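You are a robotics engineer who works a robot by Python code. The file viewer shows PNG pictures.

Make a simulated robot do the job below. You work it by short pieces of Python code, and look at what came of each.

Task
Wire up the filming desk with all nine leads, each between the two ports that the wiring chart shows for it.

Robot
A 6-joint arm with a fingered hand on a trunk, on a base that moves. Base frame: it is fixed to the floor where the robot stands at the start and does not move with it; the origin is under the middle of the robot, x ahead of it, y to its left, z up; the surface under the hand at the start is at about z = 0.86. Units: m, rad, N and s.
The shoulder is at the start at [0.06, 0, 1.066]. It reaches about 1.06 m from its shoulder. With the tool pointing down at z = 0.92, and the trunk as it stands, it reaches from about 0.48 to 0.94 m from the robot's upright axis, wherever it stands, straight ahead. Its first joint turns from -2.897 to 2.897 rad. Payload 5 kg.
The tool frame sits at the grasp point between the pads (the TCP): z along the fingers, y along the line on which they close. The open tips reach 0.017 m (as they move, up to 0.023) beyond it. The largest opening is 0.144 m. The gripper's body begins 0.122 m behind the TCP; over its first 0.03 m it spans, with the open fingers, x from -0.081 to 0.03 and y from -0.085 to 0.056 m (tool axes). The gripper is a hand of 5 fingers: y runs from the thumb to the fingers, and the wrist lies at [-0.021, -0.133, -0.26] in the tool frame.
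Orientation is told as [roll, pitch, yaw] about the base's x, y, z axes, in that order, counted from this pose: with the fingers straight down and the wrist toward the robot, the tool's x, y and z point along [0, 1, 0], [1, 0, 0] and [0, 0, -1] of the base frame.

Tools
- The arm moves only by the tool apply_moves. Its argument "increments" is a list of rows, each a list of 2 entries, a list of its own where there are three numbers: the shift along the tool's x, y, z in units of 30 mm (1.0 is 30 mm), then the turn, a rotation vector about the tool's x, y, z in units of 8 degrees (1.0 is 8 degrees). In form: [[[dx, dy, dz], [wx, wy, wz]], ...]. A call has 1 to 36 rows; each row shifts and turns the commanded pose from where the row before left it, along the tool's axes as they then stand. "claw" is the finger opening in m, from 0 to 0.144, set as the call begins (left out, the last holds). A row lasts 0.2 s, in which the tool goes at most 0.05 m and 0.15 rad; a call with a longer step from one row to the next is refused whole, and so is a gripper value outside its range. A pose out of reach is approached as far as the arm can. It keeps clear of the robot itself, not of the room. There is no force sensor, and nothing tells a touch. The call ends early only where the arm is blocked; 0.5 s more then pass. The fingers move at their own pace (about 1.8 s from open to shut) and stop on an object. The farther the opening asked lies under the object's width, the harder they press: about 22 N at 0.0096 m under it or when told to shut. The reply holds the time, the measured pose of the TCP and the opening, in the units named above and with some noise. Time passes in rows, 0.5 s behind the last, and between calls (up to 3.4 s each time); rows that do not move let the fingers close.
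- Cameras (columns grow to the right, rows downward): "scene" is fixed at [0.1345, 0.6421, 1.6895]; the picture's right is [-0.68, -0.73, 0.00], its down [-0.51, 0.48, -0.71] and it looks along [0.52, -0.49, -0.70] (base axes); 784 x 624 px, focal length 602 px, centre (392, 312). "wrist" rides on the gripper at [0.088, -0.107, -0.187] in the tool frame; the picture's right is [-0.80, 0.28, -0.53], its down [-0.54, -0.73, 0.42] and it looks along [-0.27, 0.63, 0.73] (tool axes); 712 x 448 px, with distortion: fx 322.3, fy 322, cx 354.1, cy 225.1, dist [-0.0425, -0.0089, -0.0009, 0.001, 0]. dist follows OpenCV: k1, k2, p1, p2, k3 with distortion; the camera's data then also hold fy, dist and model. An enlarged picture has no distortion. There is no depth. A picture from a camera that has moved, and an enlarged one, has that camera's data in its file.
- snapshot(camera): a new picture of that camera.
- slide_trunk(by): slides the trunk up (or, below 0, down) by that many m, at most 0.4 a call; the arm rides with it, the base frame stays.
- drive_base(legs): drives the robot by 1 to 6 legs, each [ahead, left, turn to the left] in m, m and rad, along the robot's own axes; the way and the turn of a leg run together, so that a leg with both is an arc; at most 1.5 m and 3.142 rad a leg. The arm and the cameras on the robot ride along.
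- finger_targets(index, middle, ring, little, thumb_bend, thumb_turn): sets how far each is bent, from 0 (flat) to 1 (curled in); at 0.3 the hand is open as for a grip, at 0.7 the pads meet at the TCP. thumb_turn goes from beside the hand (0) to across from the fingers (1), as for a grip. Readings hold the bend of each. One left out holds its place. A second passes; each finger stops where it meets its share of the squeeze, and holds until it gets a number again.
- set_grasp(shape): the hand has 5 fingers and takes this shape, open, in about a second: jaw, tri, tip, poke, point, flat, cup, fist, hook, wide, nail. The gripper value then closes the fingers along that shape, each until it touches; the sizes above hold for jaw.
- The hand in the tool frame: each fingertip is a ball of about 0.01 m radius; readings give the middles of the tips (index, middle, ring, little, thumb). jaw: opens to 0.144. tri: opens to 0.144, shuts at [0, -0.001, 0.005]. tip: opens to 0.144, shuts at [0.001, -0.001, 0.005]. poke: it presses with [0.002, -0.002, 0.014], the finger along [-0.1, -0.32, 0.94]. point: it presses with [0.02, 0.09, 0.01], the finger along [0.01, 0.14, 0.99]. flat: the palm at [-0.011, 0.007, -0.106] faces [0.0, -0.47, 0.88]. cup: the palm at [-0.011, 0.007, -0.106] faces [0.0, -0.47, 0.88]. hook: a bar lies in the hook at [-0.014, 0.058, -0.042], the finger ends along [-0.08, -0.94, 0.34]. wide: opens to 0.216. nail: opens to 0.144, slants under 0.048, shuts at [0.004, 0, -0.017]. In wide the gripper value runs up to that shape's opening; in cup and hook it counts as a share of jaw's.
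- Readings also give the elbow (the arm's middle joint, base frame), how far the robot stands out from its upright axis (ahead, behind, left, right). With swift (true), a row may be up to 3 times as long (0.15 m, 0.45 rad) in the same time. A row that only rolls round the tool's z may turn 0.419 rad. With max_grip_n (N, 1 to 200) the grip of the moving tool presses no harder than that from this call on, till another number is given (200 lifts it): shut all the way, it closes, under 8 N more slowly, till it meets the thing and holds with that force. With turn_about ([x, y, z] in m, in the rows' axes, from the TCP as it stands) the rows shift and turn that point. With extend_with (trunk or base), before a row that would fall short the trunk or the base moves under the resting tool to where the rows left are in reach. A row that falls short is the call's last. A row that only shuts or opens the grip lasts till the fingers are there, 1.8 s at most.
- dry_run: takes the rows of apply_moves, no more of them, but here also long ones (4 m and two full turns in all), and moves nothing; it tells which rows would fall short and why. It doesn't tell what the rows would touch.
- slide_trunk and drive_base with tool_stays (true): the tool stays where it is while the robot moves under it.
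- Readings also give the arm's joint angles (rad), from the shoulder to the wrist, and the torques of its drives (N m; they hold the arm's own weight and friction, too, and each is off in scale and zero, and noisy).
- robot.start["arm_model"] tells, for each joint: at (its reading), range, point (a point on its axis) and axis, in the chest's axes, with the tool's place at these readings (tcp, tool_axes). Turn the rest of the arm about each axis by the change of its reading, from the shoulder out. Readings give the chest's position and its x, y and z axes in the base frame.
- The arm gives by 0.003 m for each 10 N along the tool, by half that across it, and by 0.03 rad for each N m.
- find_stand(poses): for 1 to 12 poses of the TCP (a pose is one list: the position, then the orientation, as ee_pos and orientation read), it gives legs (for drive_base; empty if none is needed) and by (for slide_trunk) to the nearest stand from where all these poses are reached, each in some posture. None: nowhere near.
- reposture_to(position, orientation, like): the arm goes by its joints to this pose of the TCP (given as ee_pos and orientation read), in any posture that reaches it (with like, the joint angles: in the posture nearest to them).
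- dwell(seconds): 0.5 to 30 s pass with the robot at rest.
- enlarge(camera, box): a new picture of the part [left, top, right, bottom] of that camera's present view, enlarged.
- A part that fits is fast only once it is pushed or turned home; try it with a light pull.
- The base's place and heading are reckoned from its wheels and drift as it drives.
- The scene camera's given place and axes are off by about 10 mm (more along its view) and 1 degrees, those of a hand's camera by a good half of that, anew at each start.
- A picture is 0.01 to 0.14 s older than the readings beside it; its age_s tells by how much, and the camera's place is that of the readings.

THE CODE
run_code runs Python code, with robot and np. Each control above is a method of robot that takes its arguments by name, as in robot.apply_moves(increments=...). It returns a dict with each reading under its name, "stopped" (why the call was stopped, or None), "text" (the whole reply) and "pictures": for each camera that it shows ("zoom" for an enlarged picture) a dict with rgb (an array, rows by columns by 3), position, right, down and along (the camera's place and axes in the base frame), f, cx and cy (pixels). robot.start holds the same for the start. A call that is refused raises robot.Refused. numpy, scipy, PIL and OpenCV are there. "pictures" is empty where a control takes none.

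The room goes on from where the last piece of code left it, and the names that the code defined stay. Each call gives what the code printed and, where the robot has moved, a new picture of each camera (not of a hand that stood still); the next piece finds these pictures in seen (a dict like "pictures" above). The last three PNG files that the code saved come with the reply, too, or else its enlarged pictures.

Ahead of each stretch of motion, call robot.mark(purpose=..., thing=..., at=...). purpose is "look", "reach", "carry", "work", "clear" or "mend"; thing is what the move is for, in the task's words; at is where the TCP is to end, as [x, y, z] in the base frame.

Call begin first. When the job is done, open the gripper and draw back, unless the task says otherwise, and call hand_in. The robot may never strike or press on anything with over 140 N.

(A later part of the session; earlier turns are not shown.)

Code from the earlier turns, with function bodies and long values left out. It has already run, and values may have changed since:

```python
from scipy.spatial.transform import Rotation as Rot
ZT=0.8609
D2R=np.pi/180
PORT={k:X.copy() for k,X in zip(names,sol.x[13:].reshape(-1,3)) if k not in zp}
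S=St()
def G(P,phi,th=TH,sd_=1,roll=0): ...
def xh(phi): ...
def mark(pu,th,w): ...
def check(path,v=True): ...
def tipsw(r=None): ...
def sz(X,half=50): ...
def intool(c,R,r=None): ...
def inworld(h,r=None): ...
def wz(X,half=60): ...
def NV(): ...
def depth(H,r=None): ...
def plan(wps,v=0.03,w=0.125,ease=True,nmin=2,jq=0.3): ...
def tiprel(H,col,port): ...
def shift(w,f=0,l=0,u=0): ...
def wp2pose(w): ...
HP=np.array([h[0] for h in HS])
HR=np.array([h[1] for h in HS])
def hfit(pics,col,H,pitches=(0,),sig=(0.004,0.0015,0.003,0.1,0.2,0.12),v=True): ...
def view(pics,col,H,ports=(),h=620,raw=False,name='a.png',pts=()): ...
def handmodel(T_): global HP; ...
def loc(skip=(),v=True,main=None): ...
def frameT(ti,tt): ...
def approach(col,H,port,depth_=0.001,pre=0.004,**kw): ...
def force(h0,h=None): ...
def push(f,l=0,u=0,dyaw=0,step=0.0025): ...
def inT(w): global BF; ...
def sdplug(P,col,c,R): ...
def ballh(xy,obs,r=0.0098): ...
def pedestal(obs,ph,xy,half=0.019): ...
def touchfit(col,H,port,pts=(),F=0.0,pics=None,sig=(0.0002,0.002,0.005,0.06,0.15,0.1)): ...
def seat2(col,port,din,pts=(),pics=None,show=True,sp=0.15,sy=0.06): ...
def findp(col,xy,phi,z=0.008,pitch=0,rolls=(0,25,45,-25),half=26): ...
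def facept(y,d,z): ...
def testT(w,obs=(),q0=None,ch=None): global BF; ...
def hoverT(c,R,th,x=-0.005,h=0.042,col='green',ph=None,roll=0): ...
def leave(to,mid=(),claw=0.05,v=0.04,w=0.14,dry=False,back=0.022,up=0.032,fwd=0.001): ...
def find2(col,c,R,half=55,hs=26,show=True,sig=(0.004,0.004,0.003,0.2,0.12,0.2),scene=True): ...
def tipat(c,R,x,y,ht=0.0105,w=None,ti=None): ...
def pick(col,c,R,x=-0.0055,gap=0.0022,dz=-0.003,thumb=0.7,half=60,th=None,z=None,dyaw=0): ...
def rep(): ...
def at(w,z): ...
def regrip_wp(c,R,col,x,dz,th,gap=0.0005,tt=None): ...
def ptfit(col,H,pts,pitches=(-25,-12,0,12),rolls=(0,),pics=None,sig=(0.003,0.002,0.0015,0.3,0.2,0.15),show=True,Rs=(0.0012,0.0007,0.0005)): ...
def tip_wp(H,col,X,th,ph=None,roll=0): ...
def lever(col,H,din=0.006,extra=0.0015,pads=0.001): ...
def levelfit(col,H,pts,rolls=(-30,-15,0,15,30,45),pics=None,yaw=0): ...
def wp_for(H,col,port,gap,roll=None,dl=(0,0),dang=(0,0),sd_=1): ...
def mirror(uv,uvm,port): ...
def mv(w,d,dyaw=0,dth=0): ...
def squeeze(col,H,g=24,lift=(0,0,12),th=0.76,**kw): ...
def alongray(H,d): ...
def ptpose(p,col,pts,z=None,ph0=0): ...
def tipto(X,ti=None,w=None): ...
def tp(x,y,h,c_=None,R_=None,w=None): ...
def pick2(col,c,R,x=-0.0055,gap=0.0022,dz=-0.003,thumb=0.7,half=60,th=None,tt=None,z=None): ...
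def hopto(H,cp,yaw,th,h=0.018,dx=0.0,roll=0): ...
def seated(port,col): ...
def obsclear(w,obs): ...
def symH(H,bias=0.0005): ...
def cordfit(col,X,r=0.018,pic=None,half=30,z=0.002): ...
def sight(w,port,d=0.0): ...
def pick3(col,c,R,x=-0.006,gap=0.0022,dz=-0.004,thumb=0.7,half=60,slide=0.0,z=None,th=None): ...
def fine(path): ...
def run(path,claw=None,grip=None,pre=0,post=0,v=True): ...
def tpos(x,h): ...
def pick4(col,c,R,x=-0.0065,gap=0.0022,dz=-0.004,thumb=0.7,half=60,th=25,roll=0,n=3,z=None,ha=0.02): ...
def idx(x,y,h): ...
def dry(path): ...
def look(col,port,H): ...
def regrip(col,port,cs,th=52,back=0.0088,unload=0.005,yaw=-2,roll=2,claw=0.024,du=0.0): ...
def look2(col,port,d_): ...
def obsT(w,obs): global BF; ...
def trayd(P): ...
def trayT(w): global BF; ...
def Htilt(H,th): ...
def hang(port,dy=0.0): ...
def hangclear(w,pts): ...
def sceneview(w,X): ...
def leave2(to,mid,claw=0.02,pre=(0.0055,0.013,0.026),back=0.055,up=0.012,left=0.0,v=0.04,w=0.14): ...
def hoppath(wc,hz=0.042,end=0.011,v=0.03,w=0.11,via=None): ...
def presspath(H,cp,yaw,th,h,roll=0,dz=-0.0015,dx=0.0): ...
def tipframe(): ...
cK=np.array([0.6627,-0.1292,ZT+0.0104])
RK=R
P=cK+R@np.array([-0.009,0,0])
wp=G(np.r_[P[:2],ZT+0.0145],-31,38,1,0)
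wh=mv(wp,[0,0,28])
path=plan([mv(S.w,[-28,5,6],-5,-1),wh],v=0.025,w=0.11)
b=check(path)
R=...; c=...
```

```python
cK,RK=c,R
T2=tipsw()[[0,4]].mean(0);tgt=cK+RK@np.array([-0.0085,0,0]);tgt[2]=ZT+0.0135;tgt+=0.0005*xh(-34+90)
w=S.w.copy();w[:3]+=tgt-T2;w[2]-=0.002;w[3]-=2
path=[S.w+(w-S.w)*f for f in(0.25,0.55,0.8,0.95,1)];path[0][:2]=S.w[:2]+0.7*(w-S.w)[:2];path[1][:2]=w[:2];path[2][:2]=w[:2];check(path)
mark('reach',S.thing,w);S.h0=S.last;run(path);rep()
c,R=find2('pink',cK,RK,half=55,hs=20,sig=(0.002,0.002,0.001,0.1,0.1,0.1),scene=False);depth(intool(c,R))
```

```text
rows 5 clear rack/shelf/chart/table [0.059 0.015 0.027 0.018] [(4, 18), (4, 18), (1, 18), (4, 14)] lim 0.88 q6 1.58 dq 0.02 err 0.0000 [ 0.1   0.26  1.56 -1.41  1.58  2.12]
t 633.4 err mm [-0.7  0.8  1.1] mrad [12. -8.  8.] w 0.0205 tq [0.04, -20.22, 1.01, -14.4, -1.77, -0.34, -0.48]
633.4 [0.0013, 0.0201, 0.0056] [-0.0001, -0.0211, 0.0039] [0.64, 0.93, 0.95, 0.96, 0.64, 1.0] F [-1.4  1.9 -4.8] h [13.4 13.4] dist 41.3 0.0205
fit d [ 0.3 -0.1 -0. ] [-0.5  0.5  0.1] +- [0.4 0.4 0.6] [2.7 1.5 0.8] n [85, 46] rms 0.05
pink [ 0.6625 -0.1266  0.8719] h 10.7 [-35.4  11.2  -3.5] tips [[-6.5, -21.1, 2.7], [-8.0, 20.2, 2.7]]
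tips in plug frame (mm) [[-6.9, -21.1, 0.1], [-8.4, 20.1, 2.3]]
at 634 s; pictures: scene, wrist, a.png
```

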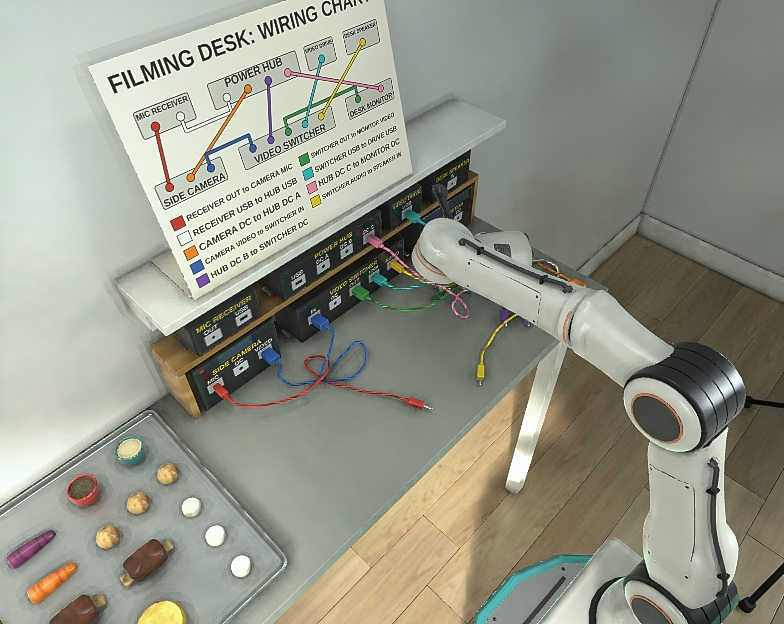

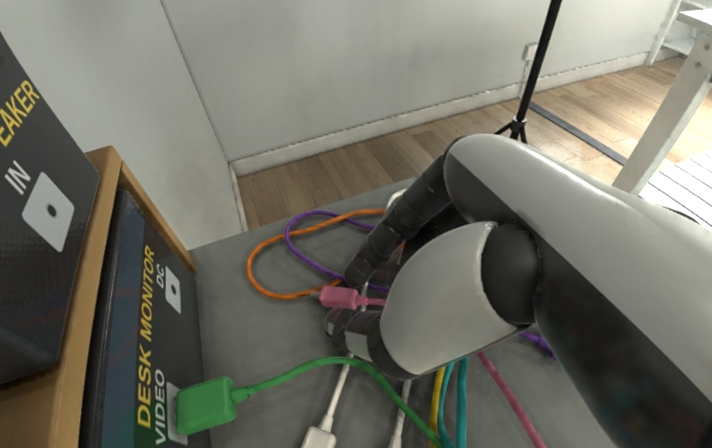

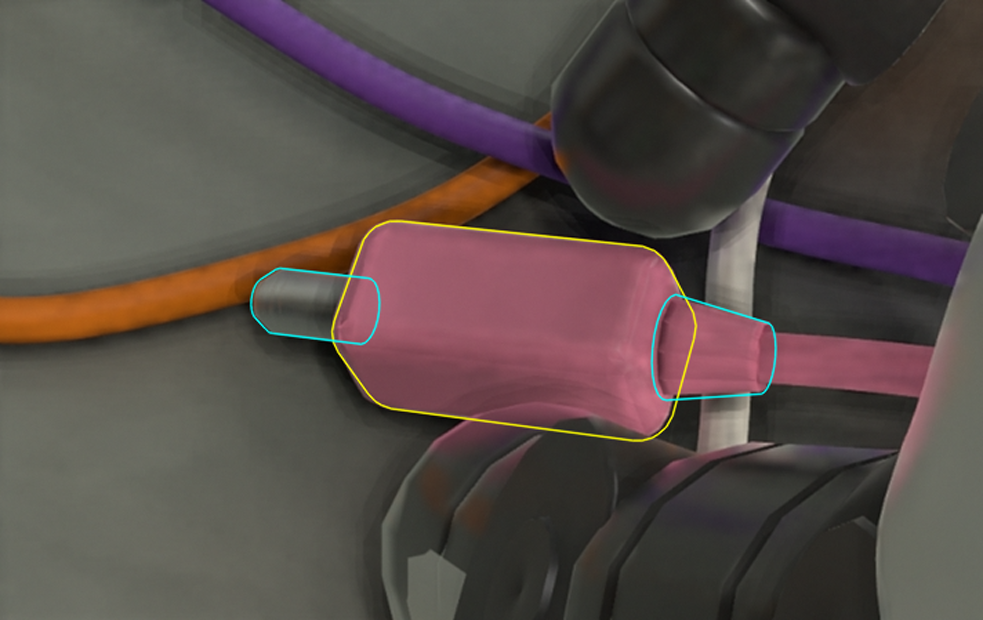

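```python
r=run([mv(S.w,[0,0,-0.5])],claw=0.0,grip=20);rep()
H=intool(c,R);pics=[wz(c,55)]
H=hfit(pics,'pink',H,pitches=(-6,0,6),sig=(0.002,0.002,0.0015,0.3,0.1,0.12));view(pics,'pink',H)
```

```text
t 635.0 err mm [-0.8 -1.   1.8] mrad [12. -7.  6.] w 0.0095 tq [-1.71, -19.85, 0.93, -14.85, -1.85, -0.64, -0.57]
635.0 [0.0035, 0.0159, 0.0061] [0.0002, -0.0131, 0.0036] [0.66, 0.95, 0.97, 0.98, 0.68, 1.0] F [ 0.   3.2 -4.2] h [14.5 14.1] dist 29.3 0.0095
starts [(0.86, [-35.3, 7.8, -2.0]), (0.86, [-36.0, 9.9, -0.8]), (0.85, [-36.5, 11.0, -0.1])]
plug [ 0.6618 -0.1282  0.8727] [-36.    9.9  -0.8] tilt in hand 47.9
tips in plug frame (mm) [[-4.2, -16.8, 2.1], [-8.0, 12.3, 1.5]]
at 636 s; pictures: scene, wrist, a.png
```

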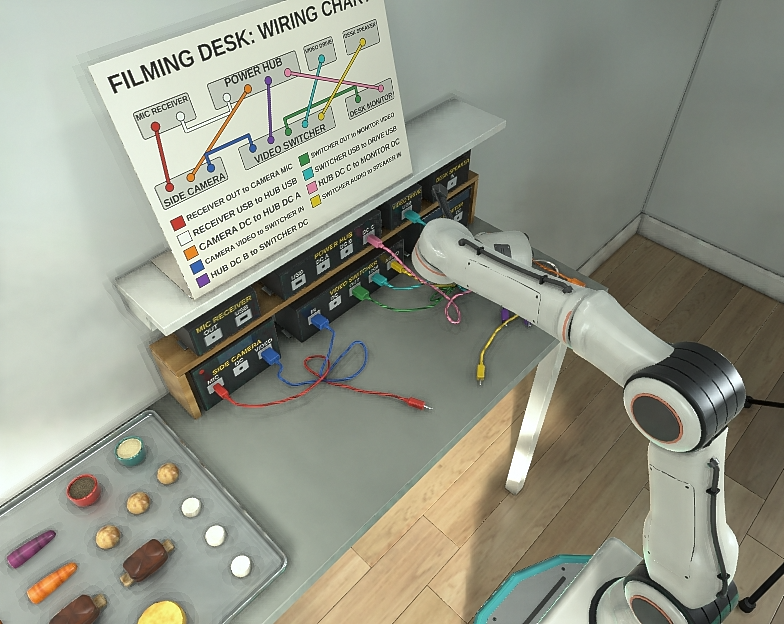

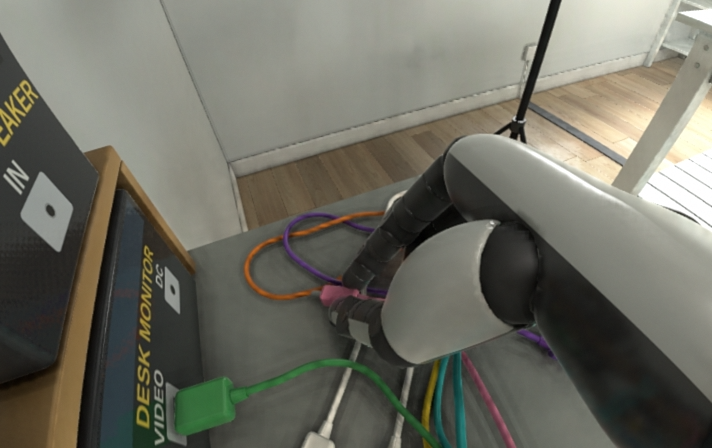

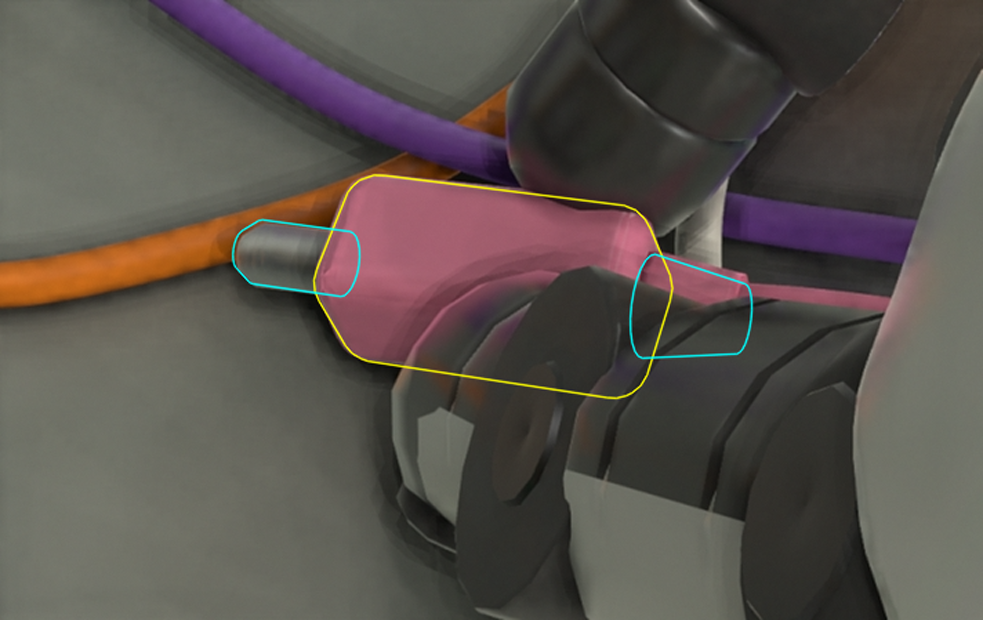

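```python
F=S.last['fingertips'];frameT(F[0],F[4]);S.hroll=22
ws=wp_for(H,'pink','mon_dc',0.014);print(ws,sight(ws,'mon_dc'),sceneview(ws,PORT['mon_dc']))
w0=S.w.copy();first=[mv(w0,[0,0,4]),mv(w0,[0,0,11])];S.w=first[-1]
try: path=first+plan([mv(w0,[8,-4,28],5,2),shift(ws,-0.018,0.002,0.0),ws],v=0.02,w=0.1)
finally: S.w=w0
b=check(path)
if b[0][:3].min()>0.005 and dry(path):
    mark('carry',S.thing,ws);run(path);rep()
    loc(main='mon_dc');c,R=inworld(H);pics=[wz(c+0.008*NV(),58),sz(c+0.012*NV(),22)]
    H=hfit(pics,'pink',H,pitches=(-8,0,8),sig=(0.002,0.002,0.002,0.3,0.08,0.1));print(tiprel(H,'pink','mon_dc'));view(pics,'pink',H,['mon_dc'])
```

```text
[ 0.7232 -0.1584  0.9081 10.4649 50.828   1.     22.    ] (0.068, array([-0.128,  0.02 ,  0.221])) (0.045, 6)
rows 14 clear rack/shelf/chart/table [0.033 0.014 0.027 0.021] [(13, 1), (1, 18), (1, 18), (0, 14)] lim 0.83 q6 0.72 dq 0.23 err 0.0000 [ 0.51  0.19  1.54 -0.17  0.78  1.25]
dry: every row is in reach
t 639.4 err mm [-0.6 -0.2 -1.6] mrad [12. -6.  4.] w 0.0075 tq [-0.44, -24.51, 0.67, -18.83, -0.24, -2.05, -0.25]
639.4 [0.0035, 0.0159, 0.0061] [0.0004, -0.0143, 0.0055] [0.67, 1.0, 1.0, 1.0, 0.69, 1.0] F [8.8 3.9 3.9] h [39.7 50.4] dist 30.4 0.0075
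loc d [0.8 1.1 0.6] [ 3.  4. -1.] +- [0.3 0.1 0.4] {'spk_in': 0.03, 'mon_vid': 0.02, 'mon_dc': 0.01}
starts [(0.72, [0.9, -2.9, 23.0]), (0.73, [1.2, -0.2, 23.6]), (0.69, [1.2, 3.8, 23.5])]
plug [ 0.73   -0.1537  0.9053] [ 1.2 -0.2 23.6] tilt in hand 47.2
tips in plug frame (mm) [[-4.5, -17.1, 3.3], [-7.4, 13.1, 1.9]]
(array([-13.06,   1.1 ,  -1.93]), array([ 1.2, -0.2, 23.6]))
at 639 s; pictures: scene, wrist, a.png
```

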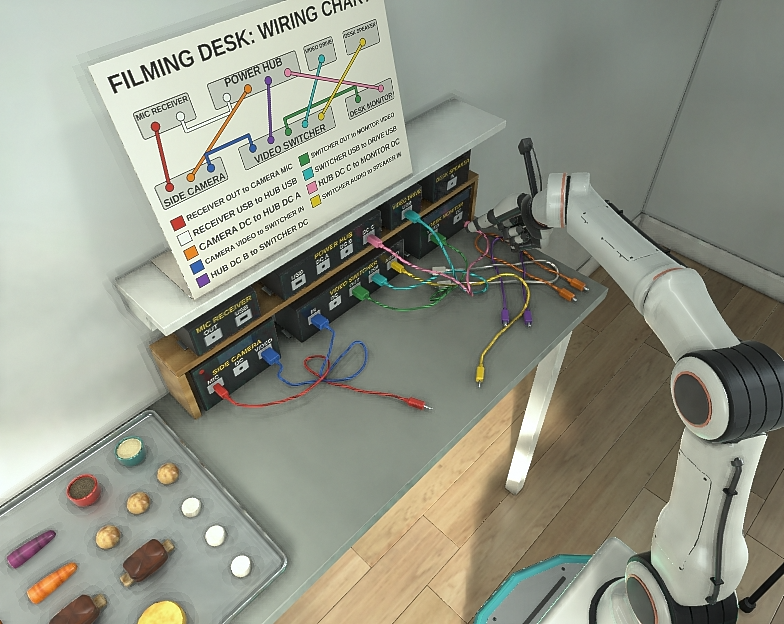

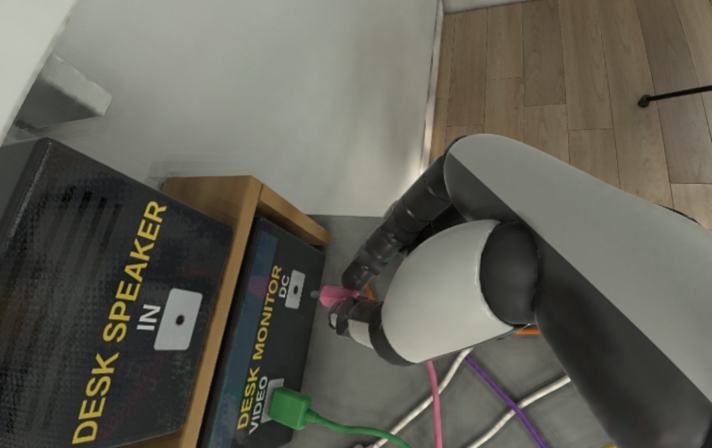

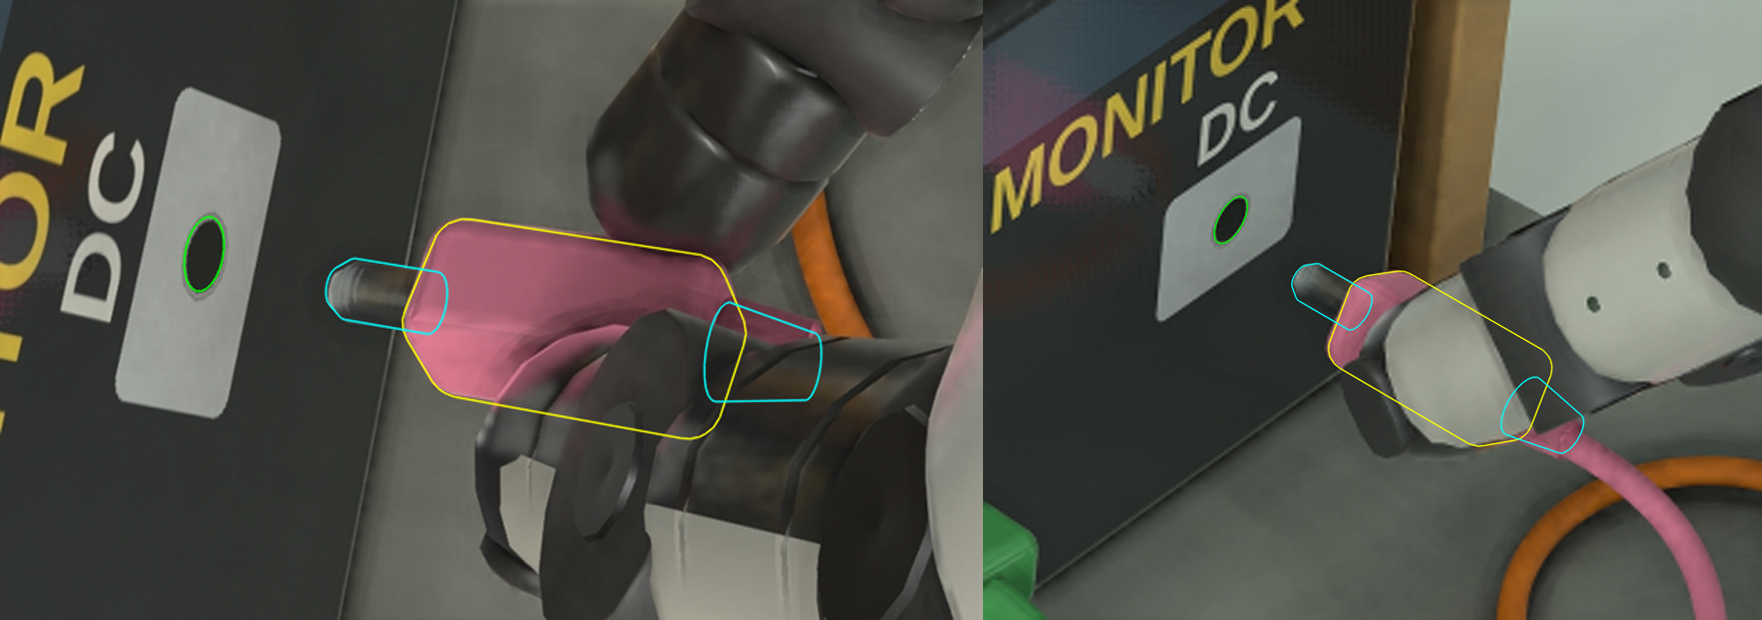

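```python
H=ptfit('pink',H,[((23.5,0,0),(333,290)),((23.5,0,0),(1299,279)),((-22,0,0),(1566,437))],pitches=(-4,4),sig=(0.002,0.002,0.002,0.3,0.1,0.1),show=False);print(tiprel(H,'pink','mon_dc'))
mark('work',S.thing,wp_for(H,'pink','mon_dc',-0.010))
approach('pink',H,'mon_dc',-0.0015);h1=S.last
loc(main='mon_dc');c,R=inworld(H);pics=[wz(c+0.016*NV(),40),sz(c+0.018*NV(),14)]
H3=hfit(pics,'pink',H,pitches=(-2,2),sig=(0.002,0.002,0.002,0.1,0.05,0.1));print(tiprel(H,'pink','mon_dc'),tiprel(H3,'pink','mon_dc'));view(pics,'pink',H3,['mon_dc'])
```

```text
[(0.6, np.float64(46.3), 0.9), (0.6, np.float64(46.4), 0.9)]
plug [ 0.7306 -0.1537  0.9047] [ 1.8 -1.4 23. ] tilt 46.3
tips in plug frame (mm) [[-5.3, -16.7, 3.7], [-7.7, 13.5, 2.7]]
(array([-12.45,   1.32,  -2.05]), array([ 1.8, -1.4, 23. ]))
rows 4 clear rack/shelf/chart/table [0.022 0.067 0.121 0.028] [(3, 1), (3, 18), (3, 18), (0, 13)] lim 1.06 q6 0.81 dq 0.07 err 0.0000 [ 0.5   0.22  1.48 -0.22  0.82  1.25]
t 640.3 err mm [-0.3  1.2 -1.6] mrad [12. -1.  2.] w 0.007 tq [-0.2, -23.98, 0.35, -19.5, -0.36, -1.91, -0.29]
loc d [0.2 0.4 0.4] [ 3.  3. -1.] +- [0.3 0.1 0.4] {'spk_in': 0.03, 'mon_vid': 0.01, 'mon_dc': 0.0}
starts [(0.83, [3.4, -1.4, 24.0]), (0.86, [3.4, 0.5, 24.2])]
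plug [ 0.7411 -0.1545  0.9078] [ 3.4  0.5 24.2] tilt in hand 47.0
tips in plug frame (mm) [[-5.4, -16.4, 3.5], [-8.9, 12.9, 2.6]]
(array([-1.7 ,  0.65, -0.4 ]), array([ 2.3,  0.3, 22. ])) (array([-1.98,  0.75,  0.2 ]), array([ 3.4,  0.5, 24.2]))
at 640 s; pictures: scene, wrist, a.png
```

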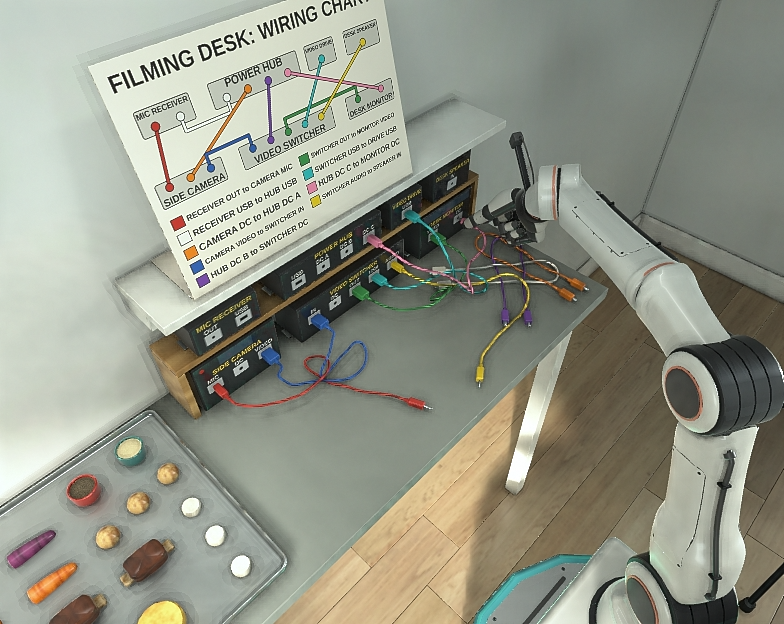

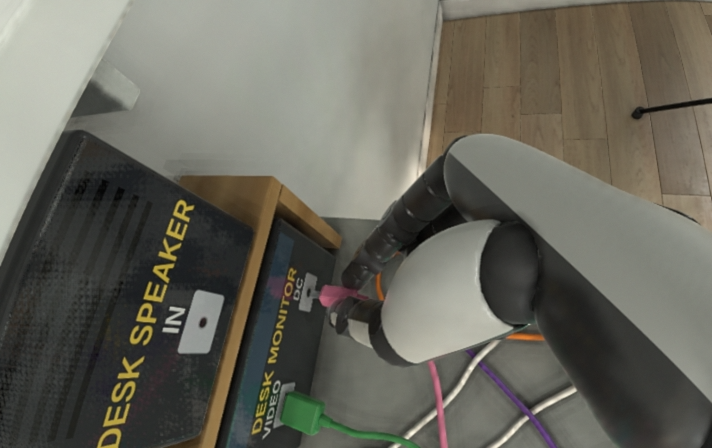

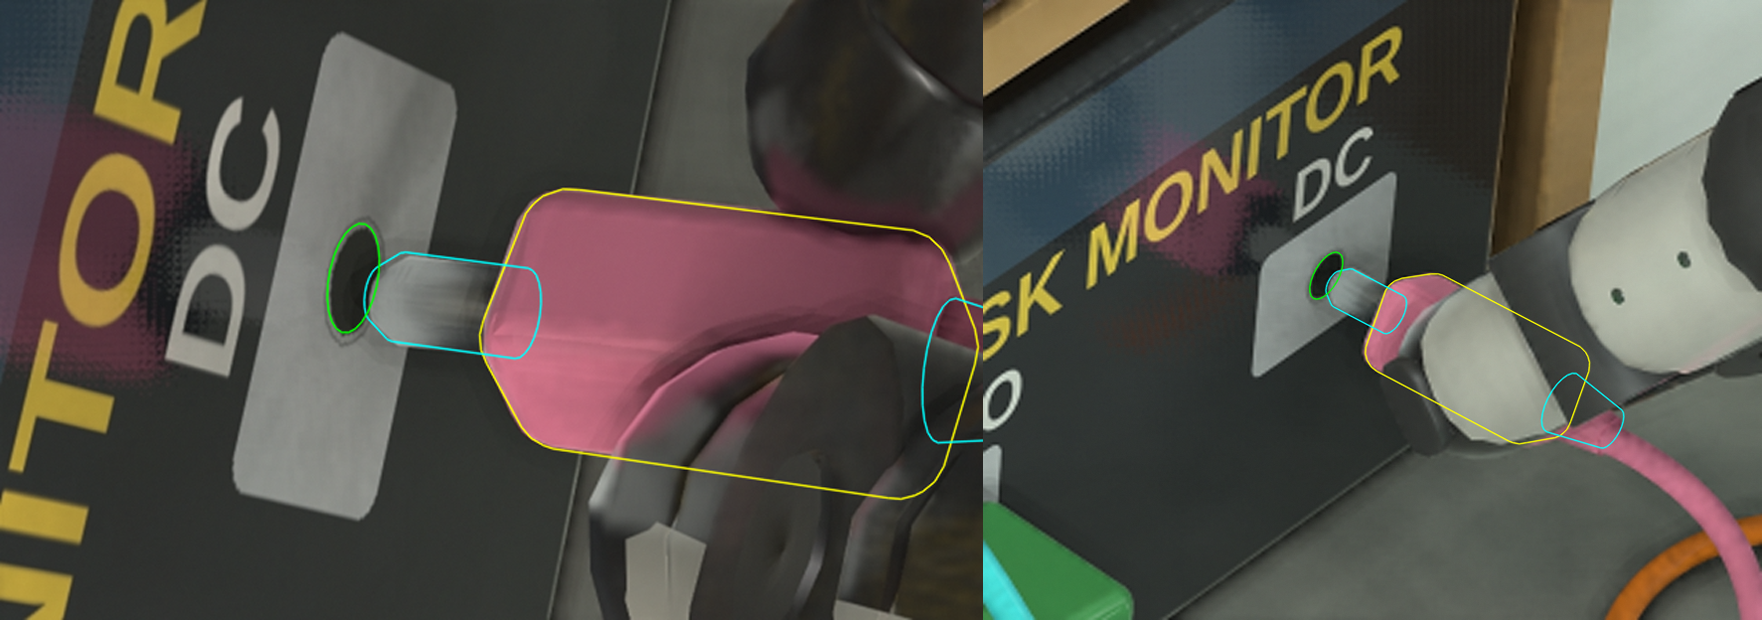

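```python
S.roll=24
path=[shift(S.w,0.001,-0.0006,0),shift(S.w,0.003,-0.0006,0)]+[shift(S.w,f,-0.0005,-0.0002) for f in(0.0055,0.008,0.0105)]
r=run(path);print(force(h1));rep()
Hs=look2('pink','mon_dc',0.006)
```

```text
t 641.9 err mm [-1.9  0.   0.1] mrad [12. -1.  0.] w 0.0068 tq [-2.88, -24.09, 1.08, -19.9, 0.52, -2.6, -0.13]
(array([6.5, 1.1, 0.1]), array([ 0.2, -0.6,  0.7,  0.7,  0.1, -0.1,  0. ]))
641.9 [0.0013, 0.0148, 0.0063] [-0.0014, -0.0129, 0.0041] [0.66, 1.0, 1.0, 1.0, 0.69, 1.0] F [14.1  5.3  4. ] h [43.1 53.6] dist 27.9 0.0068
tips in plug frame (mm) [[-6.6, -16.1, 3.5], [-9.7, 11.6, 2.9]]
at 642 s; pictures: scene, wrist, a.png, b.png
```

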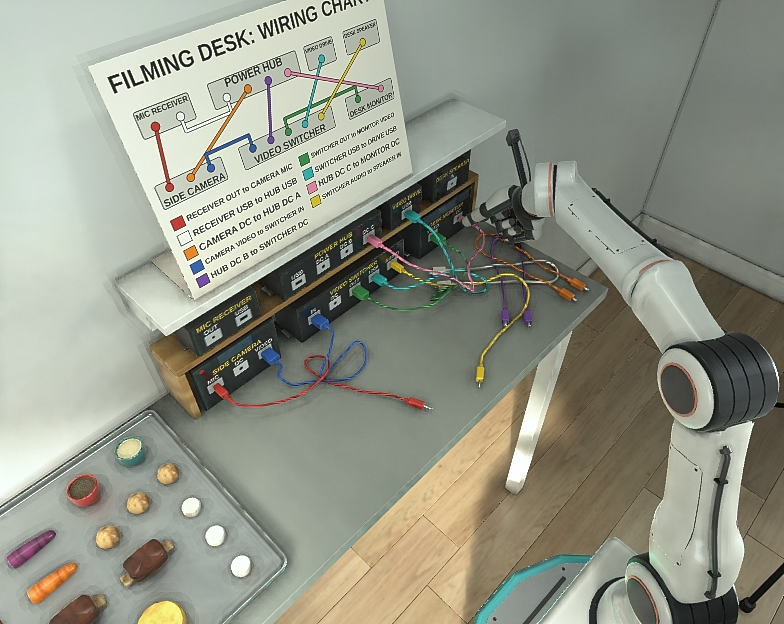

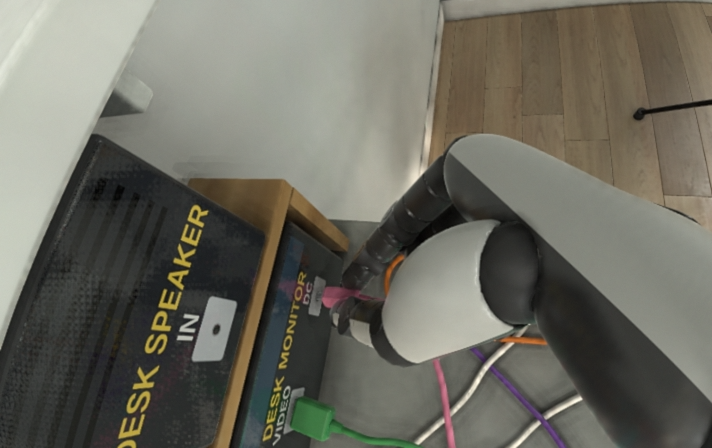

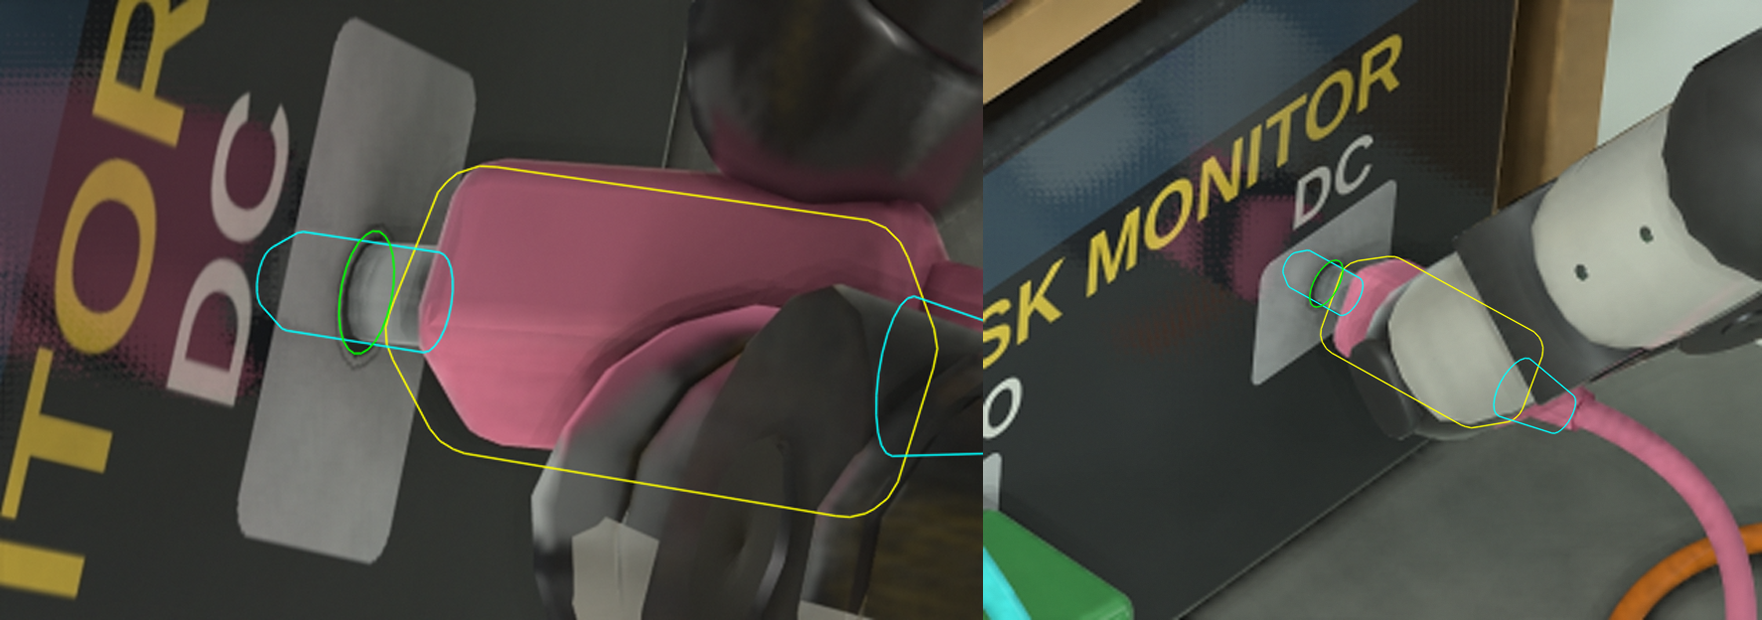

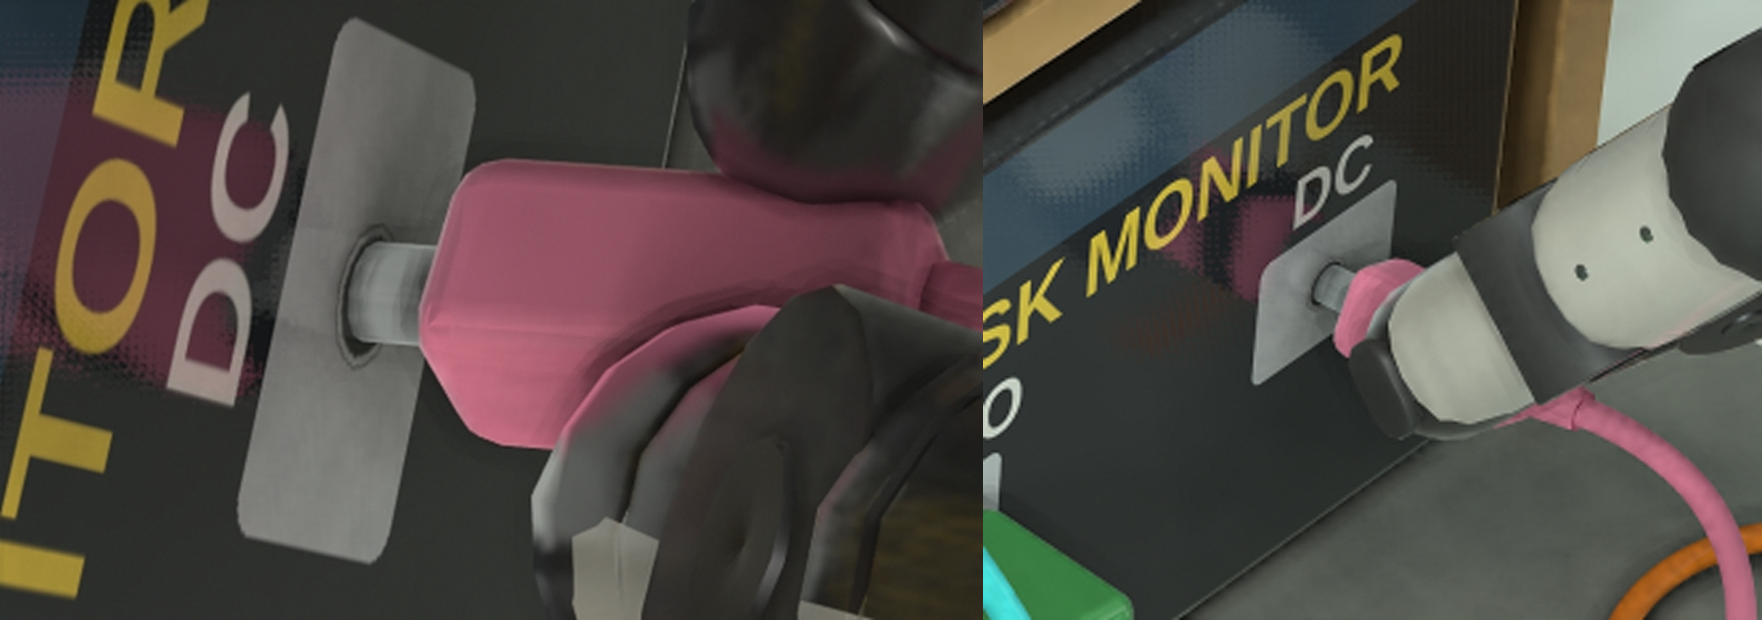

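```python
push(0.007,0.002,-0.001);rep()
Hs=look2('pink','mon_dc',0.010)
```

```text
t 642.9 err mm [-7.7 -2.3  0.2] mrad [10.  1. -3.] w 0.0073 tq [-7.79, -23.12, 0.95, -21.22, 1.87, -3.35, -0.05]
force F,L,U [15.8  3.9 -0.2] [ 0.3 -0.6  0.6  0.7  0.1 -0.1 -0. ]
642.9 [0.0041, 0.0146, 0.0056] [-0.0023, -0.0126, 0.0023] [0.66, 1.0, 1.0, 1.0, 0.69, 1.0] F [23.4  8.1  3.6] h [44.5 53.2] dist 28.1 0.0073
tips in plug frame (mm) [[-6.7, -16.0, 5.7], [-13.1, 11.2, 3.1]]
at 643 s; pictures: scene, wrist, a.png, b.png
```

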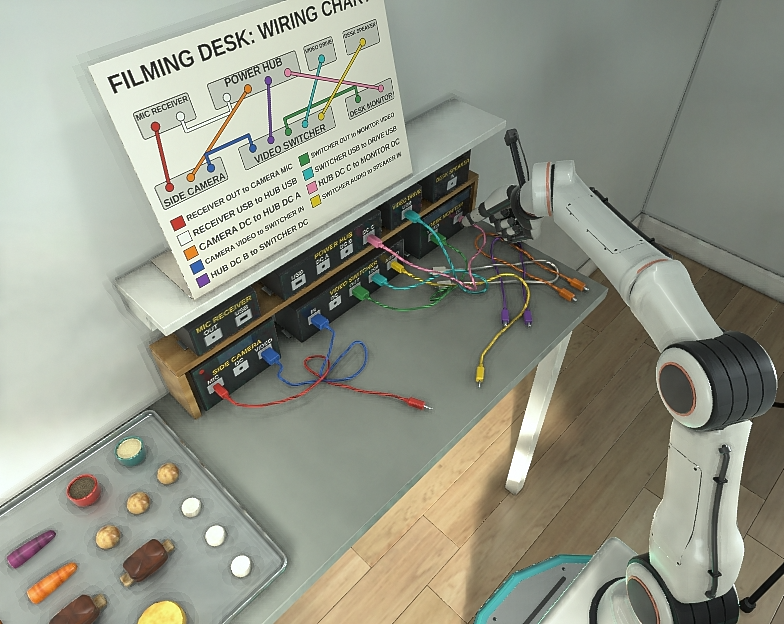

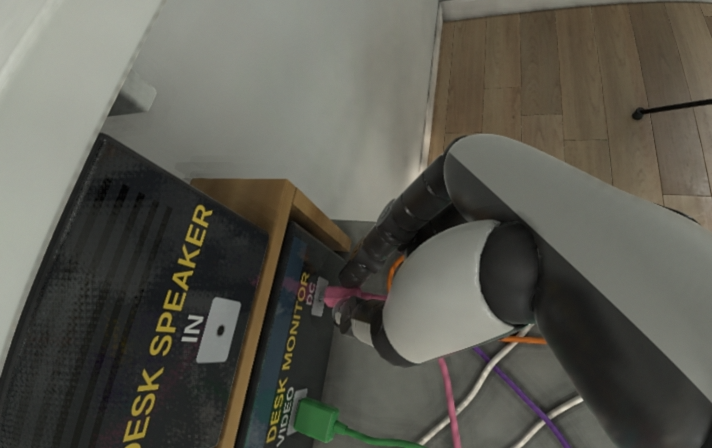

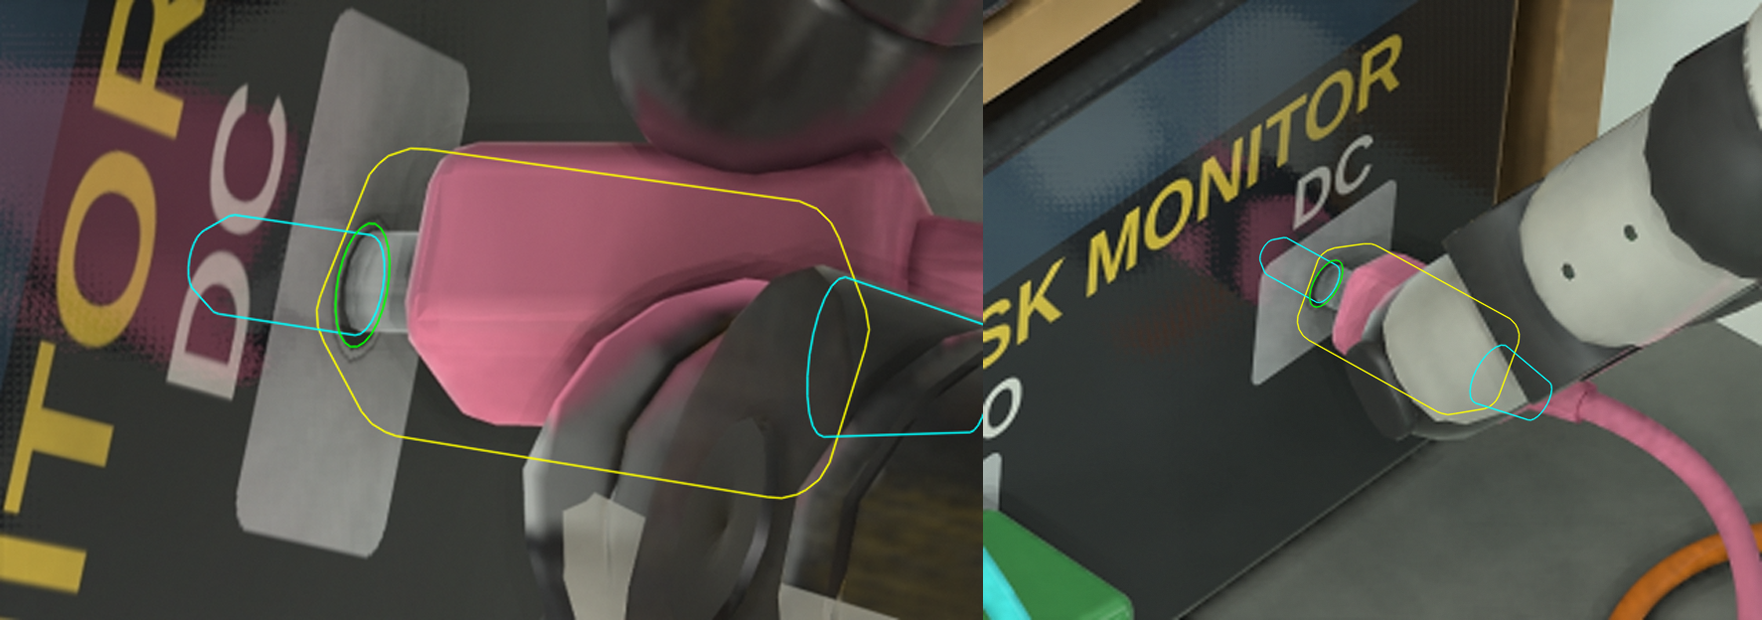

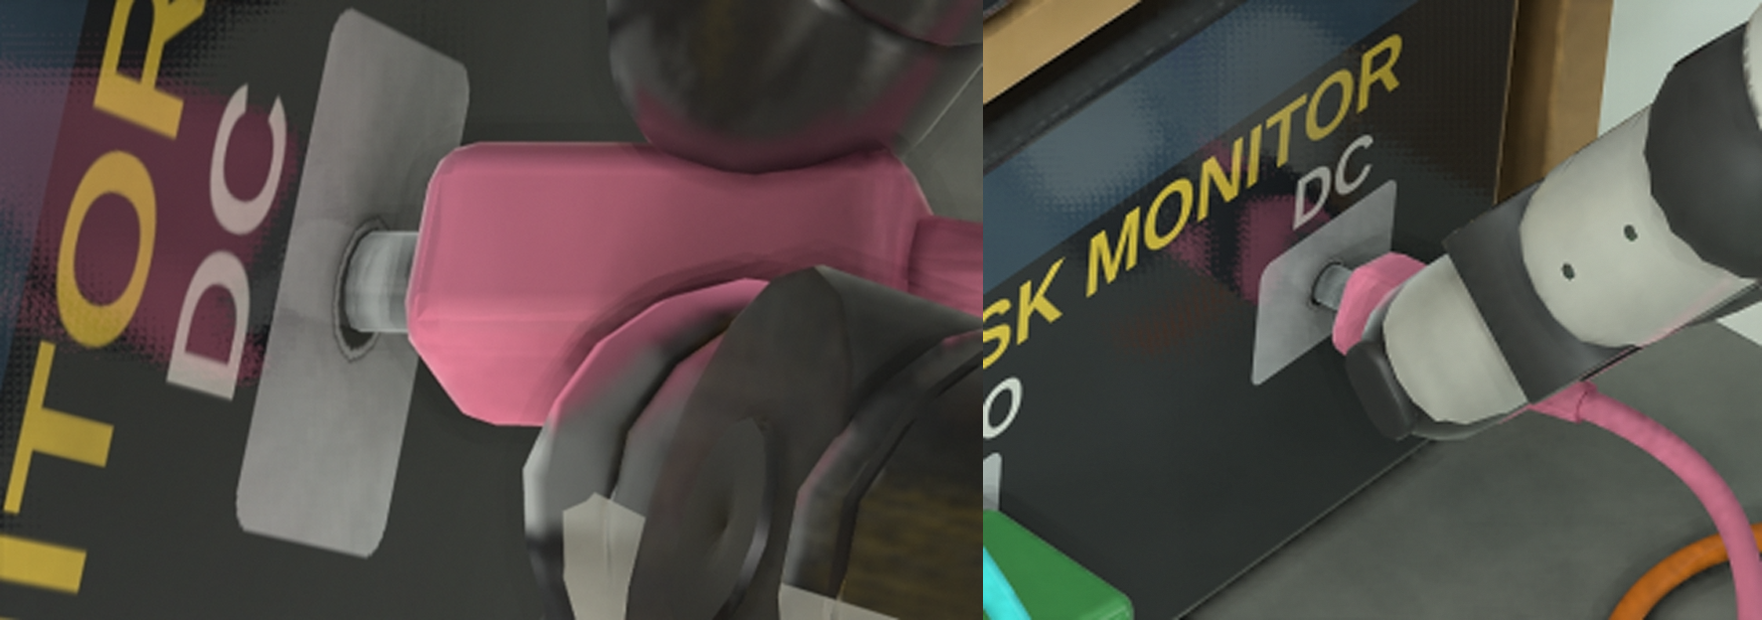

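```python
w1=shift(S.w,-0.004,0.0012,0);w1[3]-=2;w2=shift(S.w,-0.0045,0.0028,-0.0003);w2[3]-=6
r=run([w1,w2]);print(force(h1));rep()
Hs=look('pink','mon_dc',H)
```

```text
t 643.8 err mm [-2.3 -1.3 -0.2] mrad [10. -6.  0.] w 0.0073 tq [-5.19, -22.28, 1.02, -20.89, 0.51, -3.01, -0.25]
(array([10.1,  1.5, -0.9]), array([-0.6,  0.1,  0.7, -0.1, -0.2, -0. , -0.1]))
643.8 [0.0041, 0.0146, 0.0056] [-0.0002, -0.0113, 0.0036] [0.67, 1.0, 1.0, 1.0, 0.69, 1.0] F [16.6  6.9  2.4] h [43.9 52.5] dist 26.3 0.0073
in by 6.2 of 10.0 L,U [-0.02  0.09] yaw -1.8 pitch -1.6 roll 17.7 score 0.60 lag [-3.3 -0.5 -0. ]
tips in plug frame (mm) [[-4.5, -13.9, 3.0], [-6.6, 12.4, 3.8]]
at 644 s; pictures: scene, wrist, a.png
```

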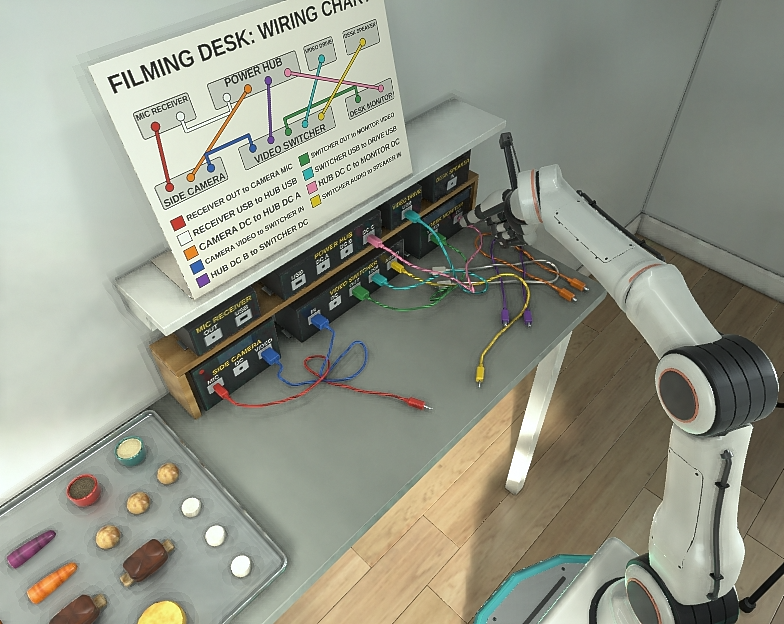

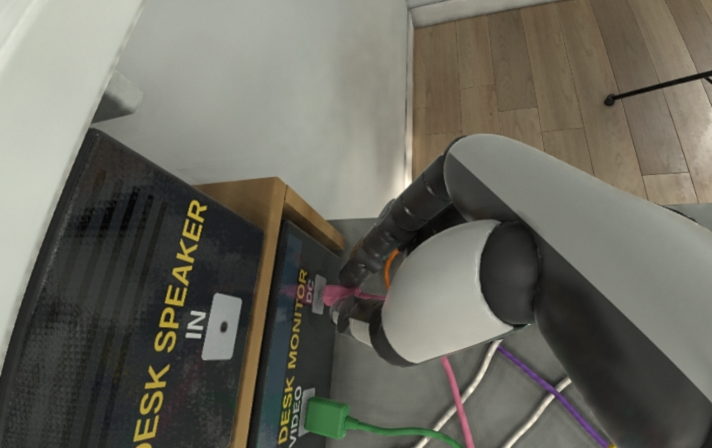

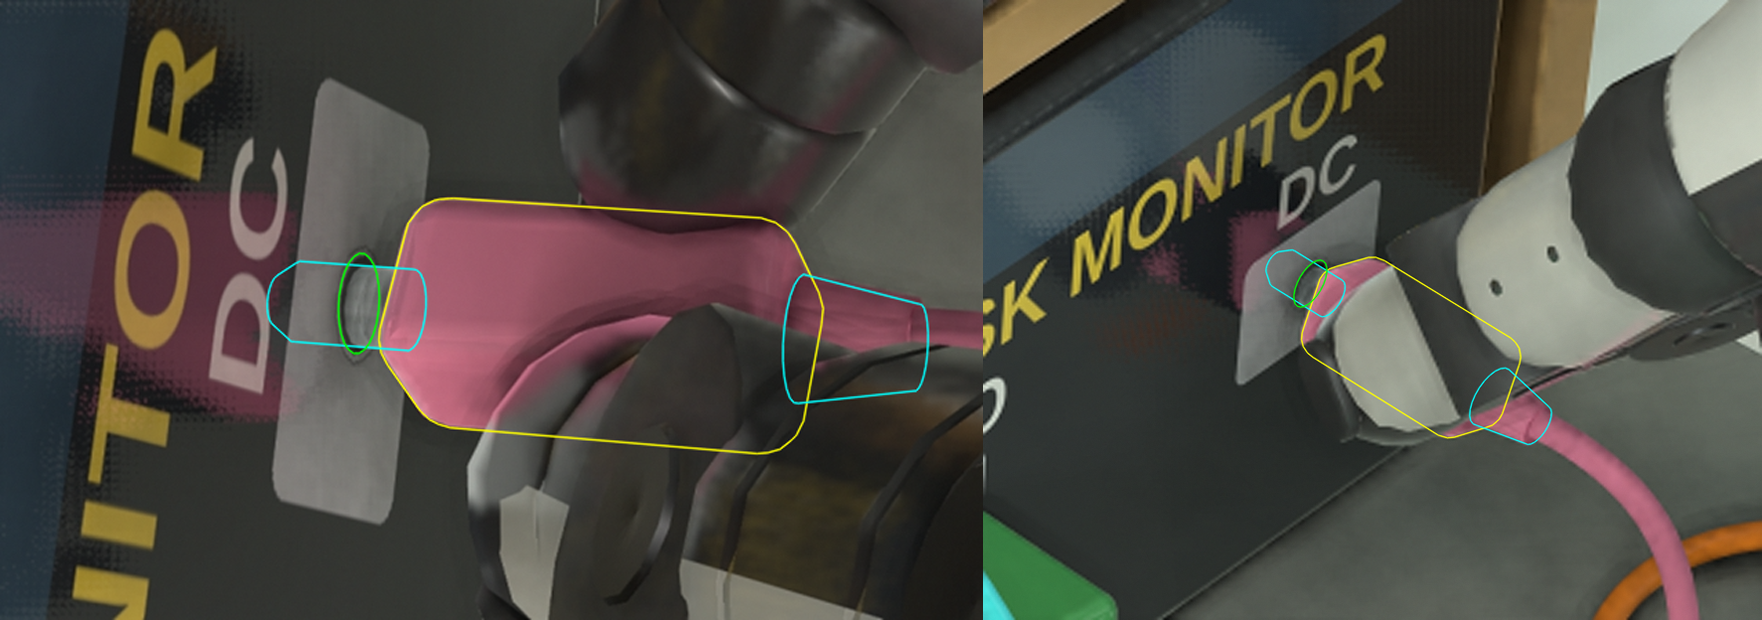

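```python
S.roll=18
push(0.006,0.0003,-0.0005,step=0.002);rep()
Hs=look2('pink','mon_dc',0.010)
```

```text
t 644.6 err mm [-5.2 -2.   0.5] mrad [ 8. -6.  2.] w 0.0073 tq [-6.21, -21.12, 0.88, -20.49, 0.68, -3.25, -0.12]
force F,L,U [13.4  1.1 -2.3] [-0.8 -0.1  0.5  0.1 -0.2 -0.   0. ]
644.6 [0.0041, 0.0146, 0.0056] [0.0, -0.0131, 0.0047] [0.67, 1.0, 1.0, 1.0, 0.69, 1.0] F [19.8  6.5  1.1] h [44.1 52.8] dist 28.0 0.0073
tips in plug frame (mm) [[-5.1, -12.8, 2.6], [-5.6, 15.2, 2.7]]
at 645 s; pictures: scene, wrist, a.png, b.png
```

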